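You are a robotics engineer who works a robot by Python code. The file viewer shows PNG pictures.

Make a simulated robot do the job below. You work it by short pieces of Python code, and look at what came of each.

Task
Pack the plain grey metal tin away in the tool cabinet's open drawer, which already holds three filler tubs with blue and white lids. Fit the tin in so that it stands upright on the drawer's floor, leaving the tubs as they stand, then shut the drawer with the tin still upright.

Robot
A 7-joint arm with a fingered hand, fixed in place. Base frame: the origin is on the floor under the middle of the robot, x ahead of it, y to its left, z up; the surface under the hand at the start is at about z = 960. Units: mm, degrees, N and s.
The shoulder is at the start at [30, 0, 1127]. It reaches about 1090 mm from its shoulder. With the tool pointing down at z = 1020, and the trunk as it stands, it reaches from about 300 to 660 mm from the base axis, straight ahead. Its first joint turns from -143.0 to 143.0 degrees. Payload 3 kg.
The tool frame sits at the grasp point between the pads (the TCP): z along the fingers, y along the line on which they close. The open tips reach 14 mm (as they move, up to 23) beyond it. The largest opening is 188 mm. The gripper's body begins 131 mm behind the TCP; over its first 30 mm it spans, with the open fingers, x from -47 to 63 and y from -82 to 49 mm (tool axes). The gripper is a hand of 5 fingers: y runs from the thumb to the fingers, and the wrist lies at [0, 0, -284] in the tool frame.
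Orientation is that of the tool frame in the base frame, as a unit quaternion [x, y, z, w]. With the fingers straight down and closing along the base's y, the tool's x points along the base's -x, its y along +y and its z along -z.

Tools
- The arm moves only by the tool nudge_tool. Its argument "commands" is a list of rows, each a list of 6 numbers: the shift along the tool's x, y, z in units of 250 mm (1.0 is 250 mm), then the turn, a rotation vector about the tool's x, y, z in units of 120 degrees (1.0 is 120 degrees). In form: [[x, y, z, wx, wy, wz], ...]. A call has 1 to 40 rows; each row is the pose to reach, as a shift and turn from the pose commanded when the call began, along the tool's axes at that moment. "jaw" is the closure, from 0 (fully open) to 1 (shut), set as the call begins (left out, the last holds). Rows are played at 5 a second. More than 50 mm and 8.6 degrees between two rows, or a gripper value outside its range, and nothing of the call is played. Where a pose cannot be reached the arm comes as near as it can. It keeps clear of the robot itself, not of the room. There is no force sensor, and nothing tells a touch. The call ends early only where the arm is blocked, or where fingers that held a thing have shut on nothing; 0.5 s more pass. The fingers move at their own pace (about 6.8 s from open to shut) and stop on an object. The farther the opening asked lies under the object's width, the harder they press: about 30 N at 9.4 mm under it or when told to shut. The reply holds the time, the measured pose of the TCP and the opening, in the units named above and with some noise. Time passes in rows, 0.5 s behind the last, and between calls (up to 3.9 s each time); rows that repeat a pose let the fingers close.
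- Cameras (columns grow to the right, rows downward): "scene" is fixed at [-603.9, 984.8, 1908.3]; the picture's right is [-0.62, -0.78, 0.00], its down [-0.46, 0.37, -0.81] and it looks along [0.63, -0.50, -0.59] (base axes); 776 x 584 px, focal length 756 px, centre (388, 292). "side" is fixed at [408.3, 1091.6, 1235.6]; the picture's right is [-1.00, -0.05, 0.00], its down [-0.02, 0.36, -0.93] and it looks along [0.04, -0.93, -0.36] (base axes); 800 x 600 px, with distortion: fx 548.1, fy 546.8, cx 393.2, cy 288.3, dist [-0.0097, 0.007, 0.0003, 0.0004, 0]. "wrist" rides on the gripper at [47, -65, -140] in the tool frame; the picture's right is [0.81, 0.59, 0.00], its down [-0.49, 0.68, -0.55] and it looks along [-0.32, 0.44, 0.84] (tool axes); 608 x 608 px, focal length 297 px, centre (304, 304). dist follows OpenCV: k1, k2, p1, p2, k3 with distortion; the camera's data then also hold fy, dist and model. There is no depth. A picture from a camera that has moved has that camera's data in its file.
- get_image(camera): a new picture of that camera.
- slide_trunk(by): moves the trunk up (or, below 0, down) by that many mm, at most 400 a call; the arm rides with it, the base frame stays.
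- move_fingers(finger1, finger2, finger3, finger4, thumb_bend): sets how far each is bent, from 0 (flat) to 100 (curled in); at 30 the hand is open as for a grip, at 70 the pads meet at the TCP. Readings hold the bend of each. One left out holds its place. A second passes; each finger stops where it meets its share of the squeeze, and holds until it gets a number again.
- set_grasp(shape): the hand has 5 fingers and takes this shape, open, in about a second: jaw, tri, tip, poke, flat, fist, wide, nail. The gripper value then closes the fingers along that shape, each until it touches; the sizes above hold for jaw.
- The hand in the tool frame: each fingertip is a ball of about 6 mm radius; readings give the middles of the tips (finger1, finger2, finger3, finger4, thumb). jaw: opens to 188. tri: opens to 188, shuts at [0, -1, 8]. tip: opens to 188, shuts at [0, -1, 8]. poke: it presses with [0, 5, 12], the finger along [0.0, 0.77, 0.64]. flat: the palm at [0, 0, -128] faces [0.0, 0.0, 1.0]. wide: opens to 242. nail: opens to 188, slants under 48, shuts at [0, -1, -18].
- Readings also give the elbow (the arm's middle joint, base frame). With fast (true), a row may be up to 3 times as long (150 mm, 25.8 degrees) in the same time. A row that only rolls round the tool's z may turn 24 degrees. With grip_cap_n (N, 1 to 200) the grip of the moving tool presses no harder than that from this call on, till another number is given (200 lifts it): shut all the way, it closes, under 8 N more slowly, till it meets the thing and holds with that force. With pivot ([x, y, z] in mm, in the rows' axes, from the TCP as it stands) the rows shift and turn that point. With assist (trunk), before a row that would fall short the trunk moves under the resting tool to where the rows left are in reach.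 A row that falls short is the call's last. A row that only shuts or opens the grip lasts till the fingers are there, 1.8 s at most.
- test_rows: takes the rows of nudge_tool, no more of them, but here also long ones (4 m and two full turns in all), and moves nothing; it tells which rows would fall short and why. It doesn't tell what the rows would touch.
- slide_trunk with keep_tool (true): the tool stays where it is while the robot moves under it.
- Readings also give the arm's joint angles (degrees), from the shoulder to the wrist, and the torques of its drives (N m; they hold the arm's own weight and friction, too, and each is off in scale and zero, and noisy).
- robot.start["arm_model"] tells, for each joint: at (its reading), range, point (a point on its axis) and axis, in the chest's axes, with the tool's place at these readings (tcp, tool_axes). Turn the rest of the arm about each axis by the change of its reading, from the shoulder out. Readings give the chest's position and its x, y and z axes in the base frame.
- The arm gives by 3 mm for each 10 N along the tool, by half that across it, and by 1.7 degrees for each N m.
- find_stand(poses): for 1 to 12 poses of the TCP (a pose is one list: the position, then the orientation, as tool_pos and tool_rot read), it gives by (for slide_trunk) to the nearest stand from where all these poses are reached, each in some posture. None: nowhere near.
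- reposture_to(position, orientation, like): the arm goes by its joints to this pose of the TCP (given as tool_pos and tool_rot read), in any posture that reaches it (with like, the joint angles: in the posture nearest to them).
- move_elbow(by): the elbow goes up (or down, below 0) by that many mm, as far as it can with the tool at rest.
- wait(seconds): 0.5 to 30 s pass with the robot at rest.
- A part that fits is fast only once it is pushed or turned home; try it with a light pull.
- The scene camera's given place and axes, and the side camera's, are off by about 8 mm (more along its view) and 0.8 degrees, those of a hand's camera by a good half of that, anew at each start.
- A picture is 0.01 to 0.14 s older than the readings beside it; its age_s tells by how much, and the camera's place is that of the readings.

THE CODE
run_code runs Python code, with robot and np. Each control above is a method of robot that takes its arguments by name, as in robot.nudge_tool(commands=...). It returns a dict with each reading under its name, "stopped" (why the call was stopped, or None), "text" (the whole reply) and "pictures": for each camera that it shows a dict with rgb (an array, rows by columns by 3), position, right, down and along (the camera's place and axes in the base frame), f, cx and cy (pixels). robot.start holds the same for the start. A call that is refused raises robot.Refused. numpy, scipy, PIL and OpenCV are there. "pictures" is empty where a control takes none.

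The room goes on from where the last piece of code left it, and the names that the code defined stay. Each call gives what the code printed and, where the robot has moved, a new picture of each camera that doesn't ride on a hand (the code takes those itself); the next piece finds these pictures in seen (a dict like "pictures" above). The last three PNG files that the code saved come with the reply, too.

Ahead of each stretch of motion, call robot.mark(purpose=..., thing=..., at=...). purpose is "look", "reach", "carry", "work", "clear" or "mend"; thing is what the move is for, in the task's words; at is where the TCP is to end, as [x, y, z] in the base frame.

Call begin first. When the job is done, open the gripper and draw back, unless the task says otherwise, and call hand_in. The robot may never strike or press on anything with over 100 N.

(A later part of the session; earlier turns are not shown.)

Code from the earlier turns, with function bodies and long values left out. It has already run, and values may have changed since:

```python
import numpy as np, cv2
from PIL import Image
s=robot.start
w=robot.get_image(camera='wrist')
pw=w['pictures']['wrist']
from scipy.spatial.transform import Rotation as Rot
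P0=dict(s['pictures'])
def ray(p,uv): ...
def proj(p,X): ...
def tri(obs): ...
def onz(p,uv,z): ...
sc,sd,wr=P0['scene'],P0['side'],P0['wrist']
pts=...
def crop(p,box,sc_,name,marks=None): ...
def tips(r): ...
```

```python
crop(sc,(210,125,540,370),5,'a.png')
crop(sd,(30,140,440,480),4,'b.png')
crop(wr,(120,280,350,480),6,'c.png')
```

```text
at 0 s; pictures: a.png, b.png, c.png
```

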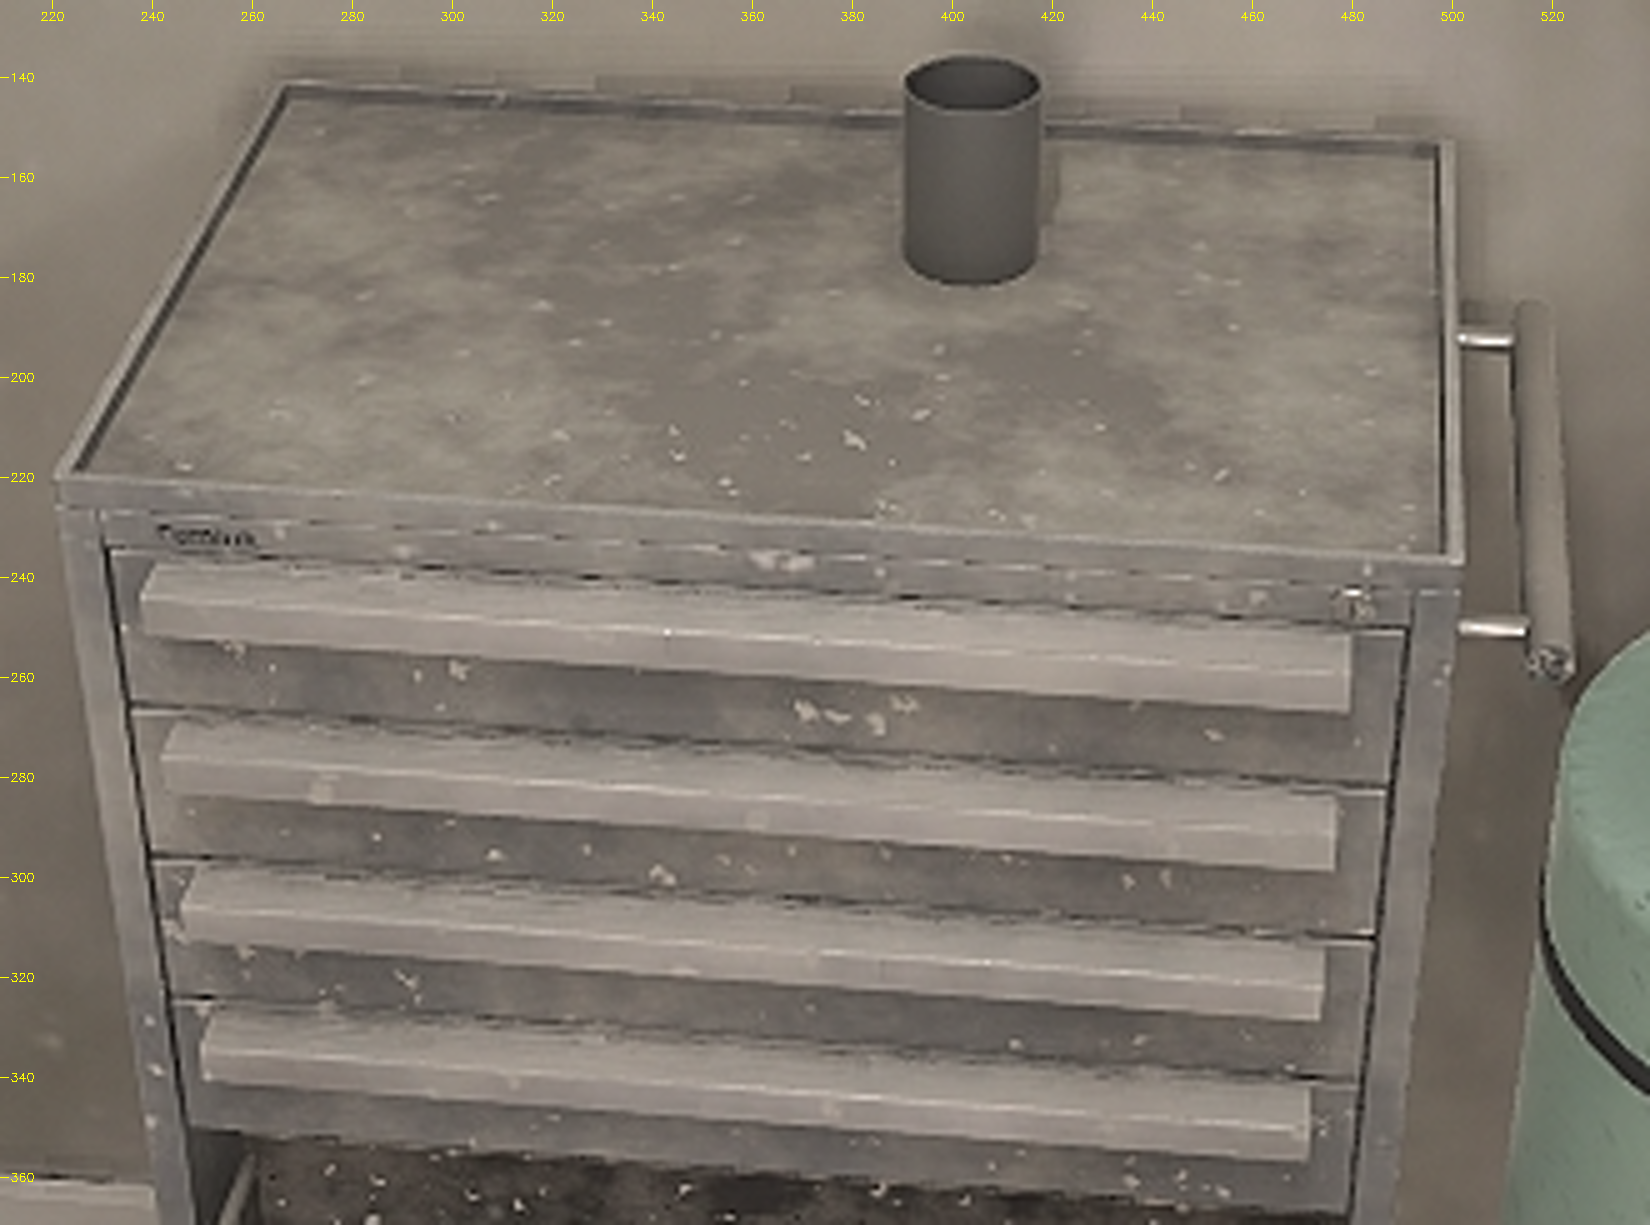

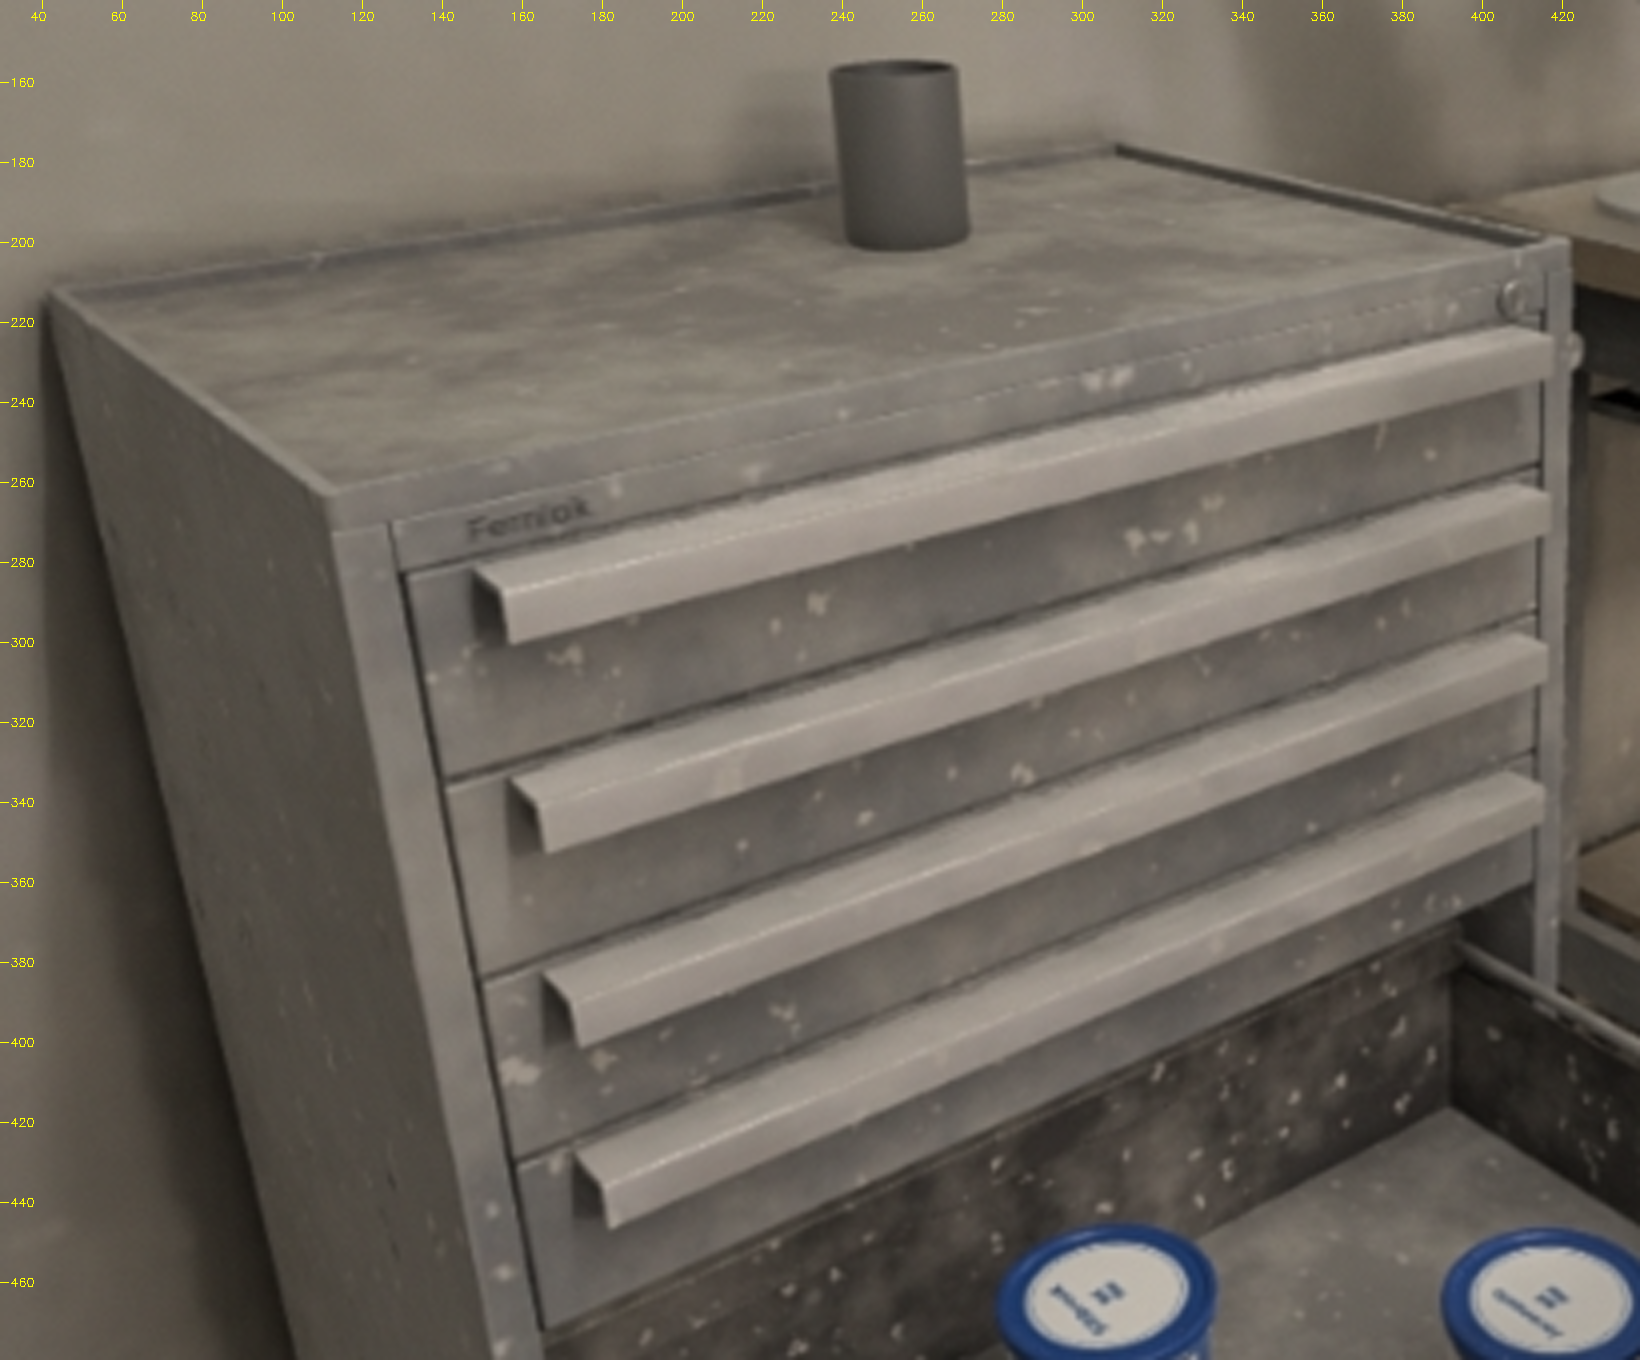

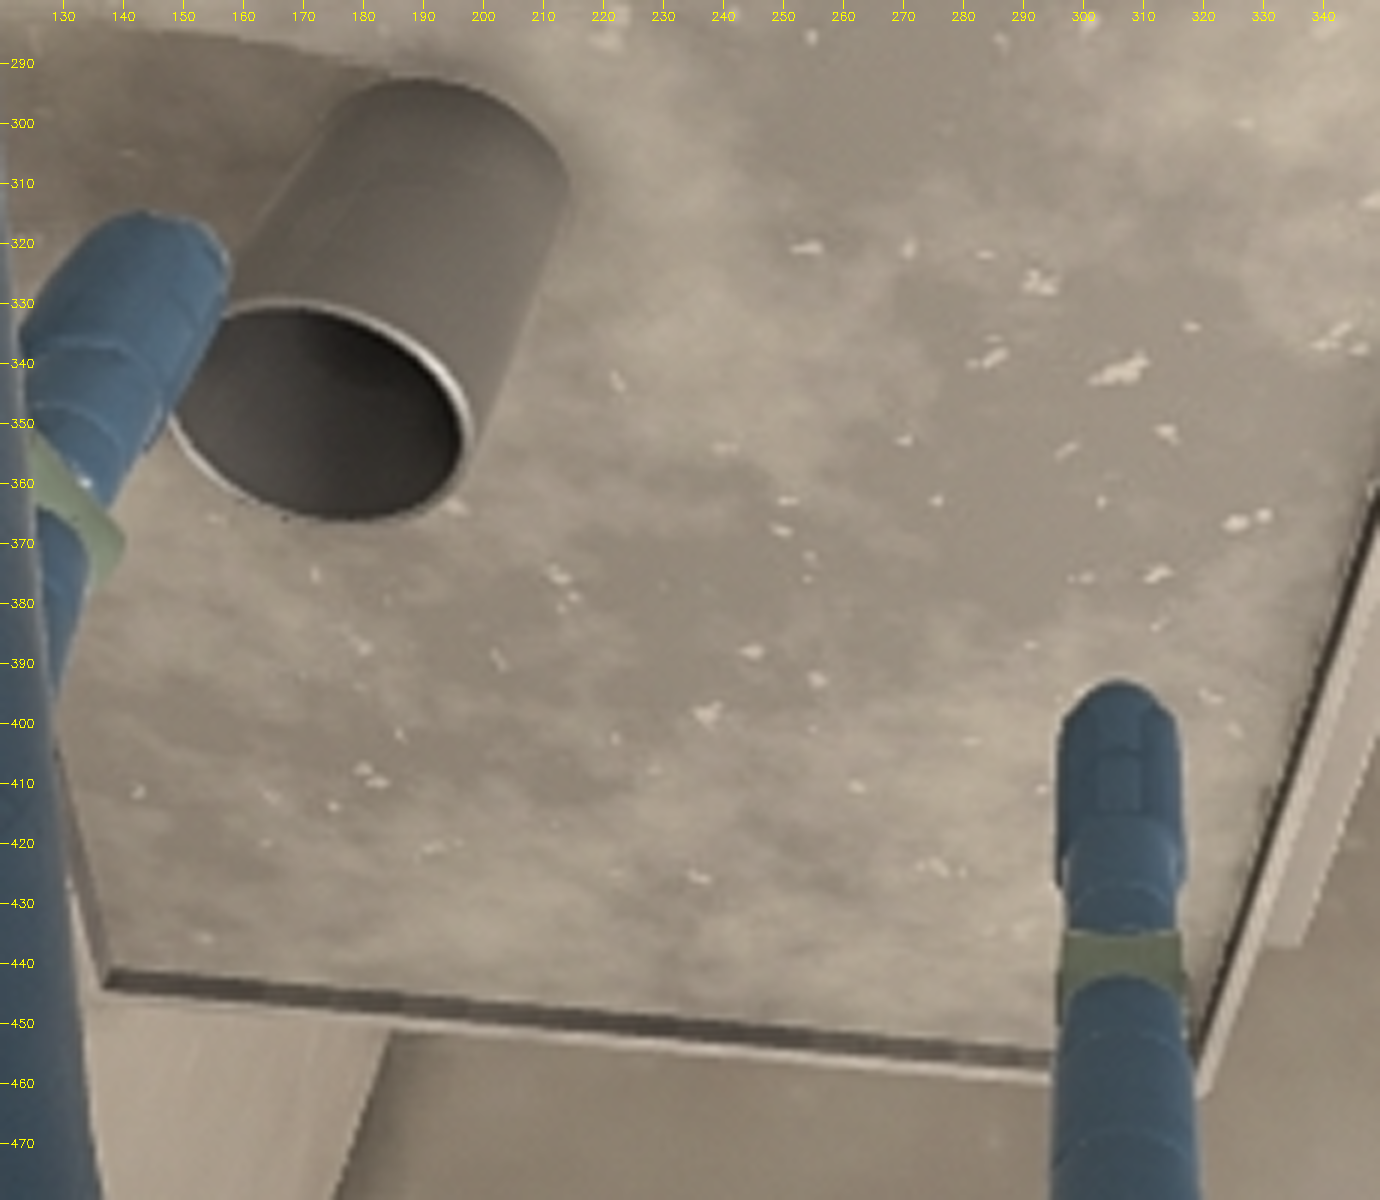

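```python
from scipy.optimize import least_squares
def cp(o,k): return lambda X,Y:(o[0]+X/k-.5,o[1]+Y/k-.5)
A1=cp((200,330),5);A2=cp((210,125),5);A3=cp((370,20),6);B1=cp((150,340),4);B2=cp((30,140),4);B3=cp((220,20),6);C1=cp((340,140),6);C2=cp((120,280),6)
par=dict(x0=400,y0=-160,th=44,W=675,D=460,H=965,uR=25,uL=650,vo=355,vi=337,zt=557,zb=360,hR=50,hL=625,hv=30,hzt=548,hzb=528,z4=562,h1=880,h2=790,h3=700,h4=610,vf=0,fz=369,fuR=40,fuL=635,fv=-60,
 t1u=393,t1v=68,t2u=221,t2v=224,t3u=560,t3v=231,tz=476,cu=263,cv=-297,cz=1058)
OB=[('sc',A1(47,603),'uL,vo,zt'),('sc',A1(52,585),'uL,vi,zt'),('sc',A1(1384,720),'uR,vo,zt'),('sc',A1(1384,698),'uR,vi,zt'),('sc',A1(98,875),'uL,vo,zb'),('sc',A1(1357,993),'uR,vo,zb'),
('sc',A1(76,662),'hL,vo+hv,hzt'),('sc',A1(79,697),'hL,vo+hv,hzb'),('sc',A1(1329,779),'hR,vo+hv,hzt'),('sc',A1(1328,810),'hR,vo+hv,hzb'),('sc',A1(325,288),'W-fuR,fv,fz'),
('sc',A1(697,329),'t1u,t1v,tz'),('sc',A1(980,577),'t2u,t2v,tz'),('sc',A1(318,520),'t3u,t3v,tz'),('sc',A1(240,101),'uL,vf,z4'),('sc',A1(1398,189),'uR,vf,z4'),('sc',A1(1358,135),'hR,vf+hv,h4'),('sc',A1(254,54),'hL,vf+hv,h4'),
('sc',A2(54,475),'W,0,H'),('sc',A2(1464,558),'0,0,H'),('sc',A2(283,80),'W,-D,H'),('sc',A2(1454,139),'0,-D,H'),
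('sc',A2(143,634),'hL,vf+hv,h1'),('sc',A2(1349,712),'hR,vf+hv,h1'),('sc',A2(166,792),'hL,vf+hv,h2'),('sc',A2(1334,871),'hR,vf+hv,h2'),('sc',A2(186,940),'hL,vf+hv,h3'),('sc',A2(1320,1020),'hR,vf+hv,h3'),('sc',A3(208,731),'cu,cv,cz'),
('sd',B1(1510,324),'uR,vi,zt'),('sd',B1(1530,337),'uR,vo,zt'),('sd',B1(1498,633),'uR,vo,zb'),('sd',B1(1561,388),'hR,vo+hv,hzt'),('sd',B1(1558,420),'hR,vo+hv,hzb'),('sd',B1(970,306),'fuR,fv,fz'),
('sd',B1(627,494),'t1u,t1v,tz'),('sd',B1(1071,498),'t2u,t2v,tz'),('sd',B1(507,853),'t3u,t3v,tz'),('sd',B1(65,530),'uL,vf,z4'),('sd',B1(1053,84),'uR,vf,z4'),('sd',B1(130,430),'hL,vf+hv,h4'),
('sd',B2(325,490),'W,0,H'),('sd',B2(1568,239),'0,0,H'),('sd',B2(46,290),'W,-D,H'),('sd',B2(1118,142),'0,-D,H'),
('sd',B2(510,645),'hL,vf+hv,h1'),('sd',B2(1553,367),'hR,vf+hv,h1'),('sd',B2(548,853),'hL,vf+hv,h2'),('sd',B2(1549,530),'hR,vf+hv,h2'),('sd',B2(581,1048),'hL,vf+hv,h3'),('sd',B2(1546,680),'hR,vf+hv,h3'),('sd',B2(1542,822),'hR,vf+hv,h4'),('sd',B3(200,823),'cu,cv,cz'),
('wr',C1(460,255),'0,0,H'),('wr',C1(895,250),'uR,vi,zt'),('wr',C1(922,256),'uR,vo,zt'),('wr',C1(405,1304),'uL,vi,zt'),('wr',C1(968,325),'hR,vo+hv,hzt'),('wr',C1(497,1282),'hL,vo+hv,hzt'),('wr',C1(468,440),'hR,vf+hv,h1+hzt-hzb'),('wr',C1(697,180),'uR,vi,zb'),
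('wr',C2(92,1003),'W,-D,H'),('wr',C2(1208,1095),'W,0,H'),('wr',C2(1300,946),'hL,vf+hv,h1+hzt-hzb'),('wr',C2(322,411),'cu,cv,cz')]
T0=tips(s)
KN=[('sc',A3(540,500),T0[2]),('sc',A3(685,405),T0[3]),('sc',A3(765,601),T0[1]),('sc',A3(984,435),T0[4]),
('sd',B3(683,322),T0[3]),('sd',B3(741,321),T0[2]),('sd',B3(942,324),T0[4]),('sd',B3(1074,321),T0[1]),('sd',B3(1177,322),T0[0])]
def adj(p,e):
    M=np.array([p['right'],p['down'],p['along']]).T
    q=dict(p);q['position']=np.array(p['position'])+M@e[:3]
    M2=M@Rot.from_rotvec(np.radians(e[3:6])).as_matrix()
    q['right'],q['down'],q['along']=M2.T;return q
def c2b(m,X):
    t=np.radians(m['th']);X=np.asarray(X,float)
    return np.stack([m['x0']+X[...,0]*np.cos(t)-X[...,1]*np.sin(t),m['y0']+X[...,0]*np.sin(t)+X[...,1]*np.cos(t),X[...,2]],-1)
def b2c(m,X):
    t=np.radians(m['th']);X=np.asarray(X,float);dx=X[...,0]-m['x0'];dy=X[...,1]-m['y0']
    return np.stack([dx*np.cos(t)+dy*np.sin(t),-dx*np.sin(t)+dy*np.cos(t),X[...,2]],-1)
CAM={'sc':(sc,0),'sd':(sd,1),'wr':(wr,2)}
def solve():
    keys=list(par);comp=[compile(e,'','eval') for _,_,e in OB]
    def res(x):
        m=dict(zip(keys,x[18:]));E=x[:18].reshape(3,6)
        C={k:adj(p,E[i]) for k,(p,i) in CAM.items()};r=[]
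        for (c,uv,_),e in zip(OB,comp): r+=list((proj(C[c],c2b(m,eval(e,{},m)))[0]-uv)/.6)
        for c,uv,X in KN: r+=list((proj(C[c],X)[0]-uv)/np.array([.6,1.2]))
        r+=list((E/np.array([[5,5,9,.5,.5,.5],[5,5,9,.5,.5,.5],[3,3,4,.3,.3,.3]])).ravel())
        r+=list((x[18:]-np.array([par[k] for k in keys]))/300)
        return np.array(r)
    o=least_squares(res,np.r_[np.zeros(18),[par[k] for k in keys]],loss='soft_l1')
    sg=np.sqrt(np.diag(np.linalg.inv(o.jac.T@o.jac)))
    m=dict(zip(keys,o.x[18:]));E=o.x[:18].reshape(3,6)
    print(' '.join(f'{k}={m[k]:.1f}±{e:.1f}' for k,e in zip(keys,sg[18:])));print(np.round(E,2).tolist())
    r=o.fun[:2*len(OB)].reshape(-1,2)*.6
    print('rms',np.sqrt((r**2).mean()),[(OB[i][0],OB[i][2],r[i]) for i in range(len(OB)) if np.abs(r[i]).max()>1.2])
    print(o.fun[2*len(OB):2*len(OB)+2*len(KN)])
    return m,E
m,E=solve()
tin=c2b(m,[m['cu'],m['cv'],m['cz']]);print('tin',tin,'robot',b2c(m,[0,0,0]))
scA,sdA,wrA=adj(sc,E[0]),adj(sd,E[1]),adj(wr,E[2])
def circ(c,r,z,n=40):
    a=np.linspace(0,2*np.pi,n,endpoint=False);return np.stack([c[0]+r*np.cos(a),c[1]+r*np.sin(a),a*0+z],1)
Cc=np.r_[circ(tin,37,tin[2]),circ(tin,37,958)]
crop(scA,(375,125,435,195),10,'a.png',proj(scA,Cc));crop(sdA,(225,145,285,215),10,'b.png',proj(sdA,Cc));crop(wrA,(135,280,225,380),8,'c.png',proj(wrA,Cc))
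```

```text
x0=391.4±1.3 y0=-163.0±1.9 th=44.9±0.2 W=671.8±2.9 D=451.0±2.6 H=972.3±1.7 uR=23.6±1.1 uL=649.3±2.9 vo=356.8±2.1 vi=343.9±2.1 zt=557.8±3.3 zb=360.6±4.2 hR=47.6±0.9 hL=625.1±2.7 hv=34.9±1.0 hzt=557.0±3.4 hzb=535.7±3.5 z4=564.8±3.4 h1=907.6±2.0 h2=814.4±2.3 h3=721.4±2.6 h4=628.4±3.0 vf=-0.0±1.4 fz=369.9±6.5 fuR=35.7±3.7 fuL=635.0±300.0 fv=-62.6±5.7 t1u=391.1±2.2 t1v=59.4±2.4 t2u=222.2±1.8 t2v=218.6±2.3 t3u=560.2±2.6 t3v=218.2±2.3 tz=479.8±3.8 cu=256.2±1.6 cv=-296.9±1.8 cz=1061.3±1.7
[[2.54, 6.6, 0.05, 0.1, 0.24, -0.07], [0.64, -4.2, 9.84, 0.15, 0.39, 0.14], [-2.88, 0.51, 8.74, 0.06, -0.15, 0.27]]
rms 0.33499641919270834 [('sd', 'hR,vf+hv,h1', array([-0.2,  1.9]))]
[ 0.4 -0.2  0.1  0.  -0.3 -0.3 -0.1  0.2  0.8  0.3  0.3 -0.1 -0.1  0.3 -0.4  0.1 -0.9  0.1]
tin [ 782.4 -192.4 1061.3] robot [-162.   391.8    0. ]
at 0 s; pictures: a.png, b.png, c.png
```

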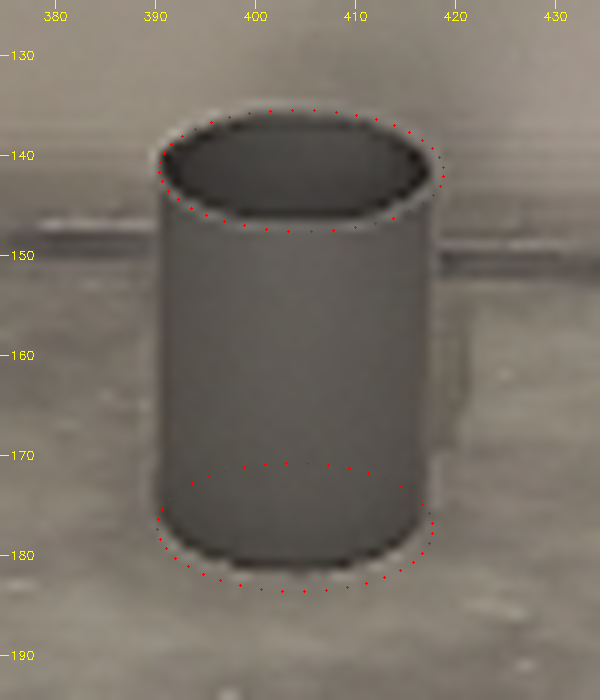

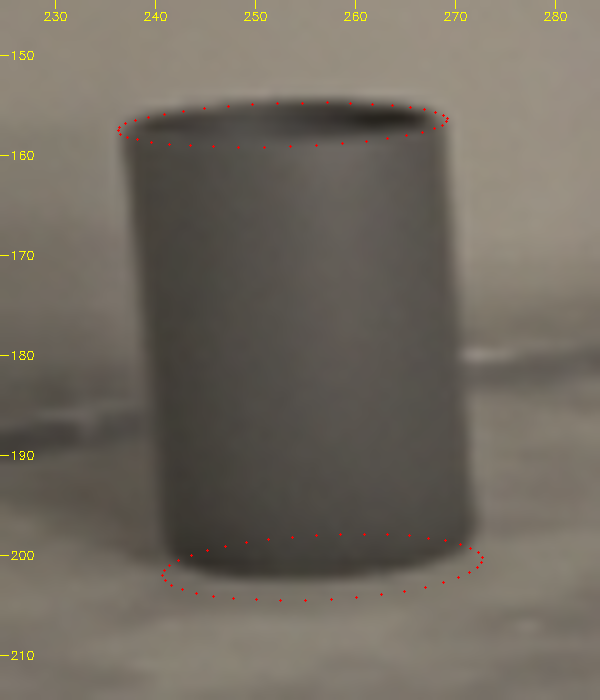

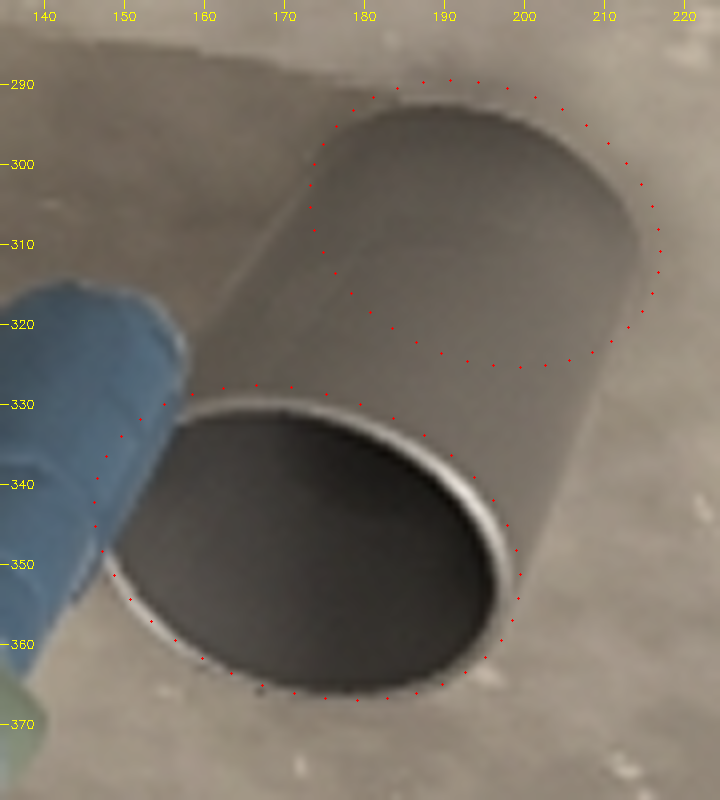

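```python
Rdown=Rot.from_quat([0,1,0,0])
def Rz(a): return Rot.from_euler('z',a,degrees=True)
def pose(p,R): return list(map(float,p))+list(map(float,R.as_quat()))
def tilt(az,t): # fingers lean toward azimuth az by t
    a=np.radians(az);return Rot.from_rotvec(np.radians(t)*np.array([np.sin(a),-np.cos(a),0]))
place=c2b(m,[391,225,435]);print(place)
for name,p,R in [('grasp',[784,-192,1020],Rdown),('above',[784,-192,1110],Rdown),('mid',[600,100,1100],Rdown),('over',[place[0],place[1],1050],Rdown),('over2',[place[0],place[1],800],Rdown),('over3',[place[0],place[1],650],Rdown),('place',place,Rdown),('place45',place,Rz(45)*Rdown),
  ('push0',c2b(m,[336,400,500]),tilt(-45,30)*Rz(45)*Rdown),('push1',c2b(m,[336,30,500]),tilt(-45,30)*Rz(45)*Rdown),('push0b',c2b(m,[336,400,500]),tilt(-45,60)*Rz(45)*Rdown),('push1b',c2b(m,[336,30,500]),tilt(-45,60)*Rz(45)*Rdown)]:
    r=robot.find_stand(poses=[pose(p,R)]);print(name,r['text'])
print(r)
```

```text
[509.4 272.4 435. ]
grasp by: None
above by: None
mid by: 0.0
over by: 0.0
over2 by: 0.0
over3 by: 0.0
place by: None
place45 by: None
push0 by: -200.0
push1 by: -200.0
push0b by: None
push1b by: None
{'stopped': None, 'text': 'by: None', 'by': None, 'pictures': {}}
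at 0 s; pictures: scene, side
```

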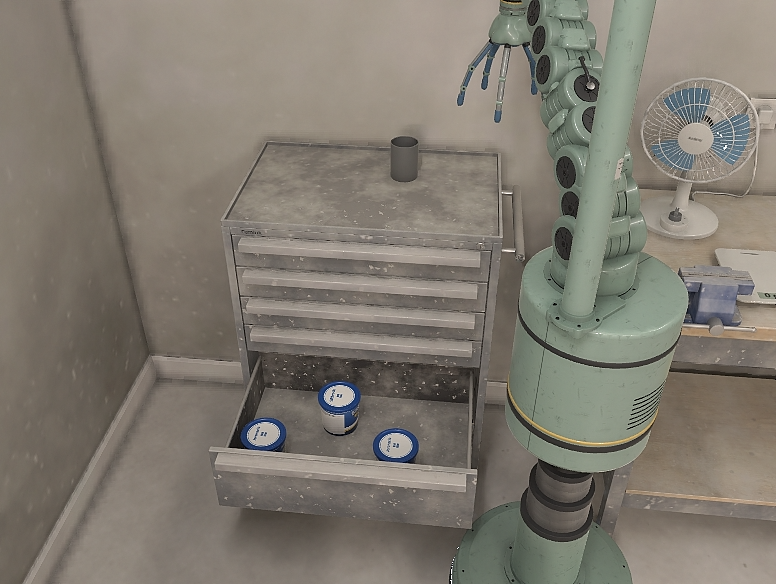

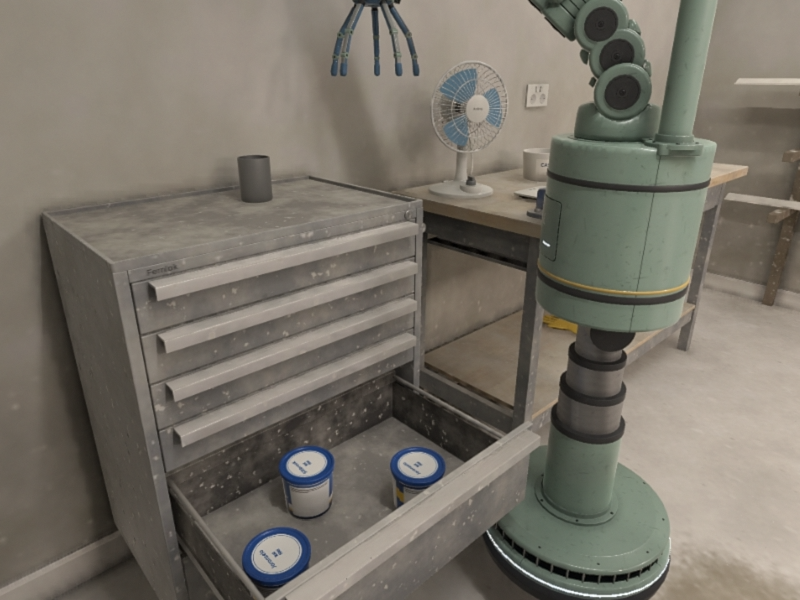

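```python
L=60.6
LIM=np.array(s['arm_model']['range'])
def rx(a):c,s_=np.cos(a),np.sin(a);return np.array([[1,0,0],[0,c,-s_],[0,s_,c]])
def ry(a):c,s_=np.cos(a),np.sin(a);return np.array([[c,0,s_],[0,1,0],[-s_,0,c]])
def rz(a):c,s_=np.cos(a),np.sin(a);return np.array([[c,-s_,0],[s_,c,0],[0,0,1]])
RT=np.eye(3)
def fk(q,cz):
    q=np.radians(q);p=np.array([30.,0,cz]);R=rz(-q[0]);ps=[p]
    for M,n in ((ry(q[1]),3),(rx(q[2]),2),(ry(q[3]),4)):
        for i in range(n): R=R@M;p=p+R[:,2]*L;ps.append(p)
    R=R@rz(q[4]);p=p+R[:,2]*56.3;ps.append(p)
    for l in (L,L,60): R=R@ry(q[5]);p=p+R[:,2]*l;ps.append(p)
    R=R@rz(q[6])@RT;p=p+R[:,2]*223.8;ps.append(p)
    return p,R,np.array(ps)
q0=np.array(s['arm_model']['at'])
p,R,ps=fk(q0,0);print(ps);print(np.round(R.T@np.array(s['arm_model']['tool_axes']).T,3).tolist())
```

```text
[[  30.     0.     0. ]
 [  46.2   -4.8   58.2]
 [  77.2  -14.1  109.4]
 [ 120.7  -27.1  149.5]
 [ 162.1  -46.2  189.5]
 [ 201.   -71.1  228.7]
 [ 242.1  -96.6  265.2]
 [ 285.4 -122.7  298.7]
 [ 330.5 -149.2  329.2]
 [ 377.5 -176.2  356.5]
 [ 421.1 -201.2  381.8]
 [ 472.5 -230.6  369. ]
 [ 505.5 -249.6  321.9]
 [ 505.5 -249.6  261.9]
 [ 505.4 -249.6   38.1]]
[[0.0, -1.0, 0.0], [1.0, 0.0, -0.0], [0.0, 0.0, 1.0]]
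at 0 s; pictures: none, as the robot has not moved
```

```python
RT=np.array([[0,-1,0],[1,0,0],[0,0,1.]])
from scipy.optimize import minimize
def maxr(z,t,cz,sign=1):
    best=None
    for g in ([20,15,20],[35,15,5],[10,25,10],[37,30,-10]):
        def f(x): return fk([0,x[0],0,x[1],0,x[2],0],cz)
        o=minimize(lambda x:-sign*f(x)[0][0]/100,g,bounds=[LIM[1],LIM[3],LIM[5]],constraints=[{'type':'eq','fun':lambda x:(f(x)[0][2]-z)/100},{'type':'eq','fun':lambda x:(3*x[0]+4*x[1]+3*x[2]-(180-t))/50}],method='SLSQP')
        if o.success and (best is None or o.fun<best.fun): best=o
    return None if best is None else (round(-sign*best.fun*100),np.round(best.x,0).tolist())
print('tin radial',np.hypot(tin[0]-30,tin[1])+30,'place radial',np.hypot(place[0]-30,place[1])+30)
for t in (0,10,15,20,25,30,40):
    print('t',t,'grasp',[maxr(1025,t,cz) for cz in (976,1100,1211,1300)])
    print('     place',[maxr(z,t,976) for z in (410,425,440,455)])
```

```text
tin radial 806.6089968828431 place radial 581.3619944365054
t 0 grasp [(560, [16.0, 4.0, 39.0]), (645, [24.0, -3.0, 39.0]), (676, [30.0, -6.0, 38.0]), (684, [33.0, -6.0, 35.0])]
     place [(585, [37.0, 5.0, 16.0]), (599, [37.0, 4.0, 18.0]), (611, [37.0, 3.0, 19.0]), (621, [37.0, 2.0, 20.0])]
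t 10 grasp [(644, [20.0, -1.0, 39.0]), (707, [27.0, -6.0, 37.0]), (733, [30.0, -6.0, 34.0]), (740, [33.0, -5.0, 31.0])]
     place [(636, [37.0, 6.0, 12.0]), (650, [37.0, 5.0, 13.0]), (662, [37.0, 4.0, 15.0]), (673, [37.0, 3.0, 16.0])]
t 15 grasp [(680, [22.0, -4.0, 39.0]), (736, [27.0, -5.0, 35.0]), (762, [31.0, -5.0, 32.0]), (767, [34.0, -5.0, 29.0])]
     place [(657, [37.0, 6.0, 9.0]), (671, [37.0, 5.0, 11.0]), (684, [37.0, 4.0, 12.0]), (696, [37.0, 3.0, 14.0])]
t 20 grasp [(713, [23.0, -5.0, 38.0]), (766, [27.0, -5.0, 33.0]), (789, [31.0, -5.0, 29.0]), (793, [34.0, -5.0, 26.0])]
     place [(674, [37.0, 7.0, 7.0]), (690, [37.0, 6.0, 8.0]), (704, [37.0, 5.0, 10.0]), (716, [37.0, 4.0, 11.0])]
t 25 grasp [(745, [23.0, -5.0, 35.0]), (795, [28.0, -5.0, 31.0]), (816, [31.0, -5.0, 27.0]), (819, [34.0, -5.0, 24.0])]
     place [(688, [37.0, 8.0, 4.0]), (705, [37.0, 7.0, 5.0]), (720, [37.0, 6.0, 7.0]), (733, [37.0, 5.0, 8.0])]
t 30 grasp [(777, [24.0, -5.0, 33.0]), (824, [28.0, -5.0, 29.0]), (842, [32.0, -5.0, 25.0]), (843, [35.0, -5.0, 22.0])]
     place [(696, [37.0, 9.0, 0.0]), (715, [37.0, 8.0, 2.0]), (732, [37.0, 7.0, 4.0]), (747, [37.0, 6.0, 5.0])]
t 40 grasp [(838, [25.0, -5.0, 28.0]), (877, [29.0, -5.0, 24.0]), (889, [33.0, -4.0, 20.0]), (885, [36.0, -4.0, 17.0])]
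     place [(691, [37.0, 13.0, -8.0]), (718, [37.0, 11.0, -5.0]), (740, [37.0, 10.0, -3.0]), (759, [37.0, 9.0, -2.0])]
at 0 s; pictures: none, as the robot has not moved
```

```python
from scipy.interpolate import CubicSpline, BSpline
from scipy.spatial.transform import Slerp
cmd=[np.array(s['tool_pos']),Rot.from_quat(s['tool_rot'])]
LOG=[]
def rows_of(poses,base=None):
    p0,R0=base or cmd
    return [list(map(float,np.r_[R0.inv().apply(p-p0)/250,np.degrees((R0.inv()*R).as_rotvec())/120])) for p,R in poses]
def ease(n,a=.3):
    t=np.linspace(0,1,2001);v=np.minimum(1,np.minimum(t,1-t)/a);v=np.sin(v*np.pi/2);c=np.cumsum(v);c=(c-c[0])/(c[-1]-c[0])
    return np.interp(np.arange(1,n+1)/n,t,c)
def path(ctrl,R1,n,a=.3,r0=0,r1=1,base=None):
    p0,R0=base or cmd
    C=np.array([p0]+[np.array(c,float) for c in ctrl]);k=min(3,len(C)-1)
    kn=np.r_[[0]*k,np.linspace(0,1,len(C)-k+1),[1]*k];B=BSpline(kn,C,k)(np.linspace(0,1,1000))
    d=np.r_[0,np.cumsum(np.linalg.norm(np.diff(B,axis=0),axis=1))];e=ease(n,a)
    Pp=np.stack([np.interp(e*d[-1],d,B[:,i]) for i in range(3)],1)
    sl=Slerp([0,1],Rot.concatenate([R0,R1]));f=np.clip((e-r0)/(r1-r0),0,1)
    out=[(Pp[i],sl(f[i])) for i in range(n)]
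    pr=[(p0,R0)]+out
    print('len %.0f maxstep %.1f mm %.1f deg'%(d[-1],max(np.linalg.norm(a[0]-b[0]) for a,b in zip(pr,out)),max(np.degrees((a[1].inv()*b[1]).magnitude()) for a,b in zip(pr,out))))
    return out
def go(poses,**kw):
    r=robot.nudge_tool(commands=rows_of(poses),**kw);cmd[0],cmd[1]=poses[-1]
    print(r['text']);print('cmd',cmd[0],'err',np.array(r['tool_pos'])-cmd[0],np.degrees((Rot.from_quat(r['tool_rot'])*cmd[1].inv()).as_rotvec()),'stopped',r['stopped'])
    return r
def snap(r):
    d={c:robot.get_image(camera=c)['pictures'][c] for c in ('scene','side','wrist')};LOG.append((r,d));return d
def azi(p): return np.degrees(np.arctan2(p[1],p[0]-30))
az=azi(tin);Rg=tilt(az,25)*Rz(az)*Rdown;zg=Rg.apply([0,0,1]);er=np.array([np.cos(np.radians(az)),np.sin(np.radians(az)),0])
pg=np.array([tin[0]+1,tin[1],1022])-16.5*zg
pre=pg-22*er+[0,0,90]
print(az,zg,pg,pre)
pa=path([pre-45*er+[0,0,90],pre],Rg,14)
print(robot.test_rows(commands=rows_of(pa+path([pg],Rg,8,base=(pre,Rg))+[(pg+8*er,Rg),(pg+14*er,Rg),(pg+22*er,Rg)]))['text'])
```

```text
-14.343377886027753 [ 0.4 -0.1 -0.9] [ 776.6 -190.7 1037. ] [ 755.3 -185.2 1127. ]
len 297 maxstep 27.1 mm 2.6 deg
len 93 maxstep 14.8 mm 0.0 deg
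would fall short: row 25 (row 25: the arm can't take that pose from this posture; short by 7.0 mm and 0.0 degrees; no clear posture reaches the last pose from here; it does with the tool turned by [7.0, -13.0, 4.0] degrees about the base axes; with assist the robot looks for a place from which the rows are in reach)
fingertips at the last pose, as now bent (base frame): [[710.0, -206.0, 990.0], [769.0, -105.0, 1005.0], [873.0, -132.0, 1055.0], [877.0, -248.0, 1070.0], [776.0, -294.0, 1030.0]]
at 0 s; pictures: scene, side
```

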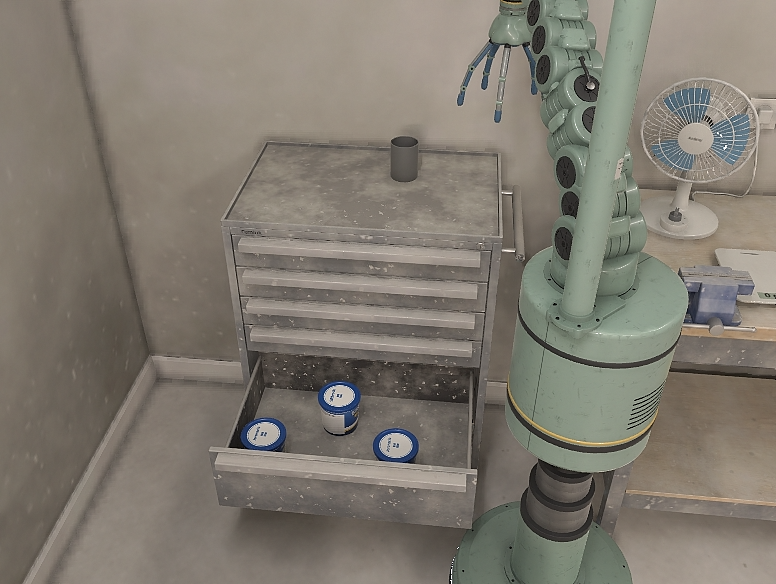

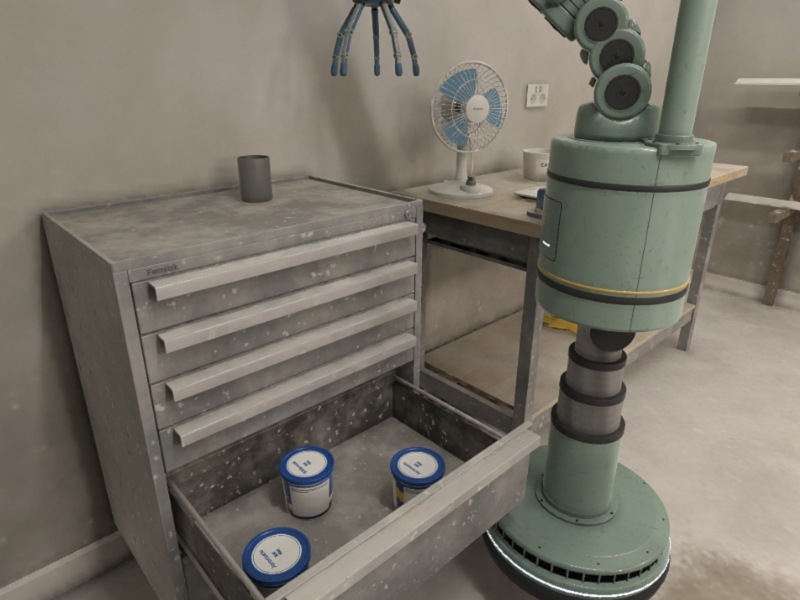

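```python
pl=c2b(m,[410,222,432]);azp=azi(pl);Rp=tilt(azp,25)*Rz(azp)*Rdown
fs=robot.find_stand(poses=[pose(pl-16.5*Rp.apply([0,0,1])+[0,0,dz],Rp) for dz in (-10,100,250,400)]);print(fs['text'])
if fs['by'] is not None:
    robot.mark(purpose='reach',thing='plain grey metal tin',at=pg.tolist())
    r=go(pa,jaw=0.3)
    d=snap(r)
    T=tips(r)
    crop(scA,(370,40,490,200),7,'a.png') if False else None
    crop(d['scene'],(360,50,480,195),7,'a.png',proj(scA,T));crop(d['side'],(210,50,340,210),7,'b.png',proj(sdA,T))
    w=adj(d['wrist'],E[2]);crop(w,(0,0,608,608),2,'c.png',proj(w,np.r_[T,circ(tin,35.5,tin[2]),circ(tin,35.5,962)]))
```

```text
by: -200.0
t: 3.5
tool_pos: [755.8, -184.8, 1125.8]
tool_rot: [0.121, 0.969, -0.028, 0.214]
opening: 126.1
shape: jaw
bend: [42.0, 42.0, 42.0, 42.0, 43.0]
fingertips: [[68.1, -22.3, 7.1], [41.9, 57.9, 7.3], [-42.4, 57.8, 7.3], [-68.2, -21.4, 7.1], [-0.3, -73.2, 7.4]]
joint angles: [5.8, 22.7, 5.5, 3.3, -3.2, 24.5, -92.4]
joint torques: [0.11, -16.44, 0.49, -3.55, -0.09, -0.47, -0.01]
elbow: [427.9, -92.6, 1423.5]
joints allow a turn about the tool's z of: [270.0, -90.0]
trunk travel left (down, up): [-235.0, 255.0]
chest position: [-0.0, 0.3, 1210.9]
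chest axes: [[1.0, 0.0, -0.0002], [0.0, 1.0, 0.0], [0.0002, 0.0, 1.0]]
cmd [ 755.3 -185.2 1127. ] err [ 0.5  0.4 -1.2] [-0.1  0.1  0.1] stopped None
at 3 s; pictures: scene, side, a.png, b.png, c.png
```

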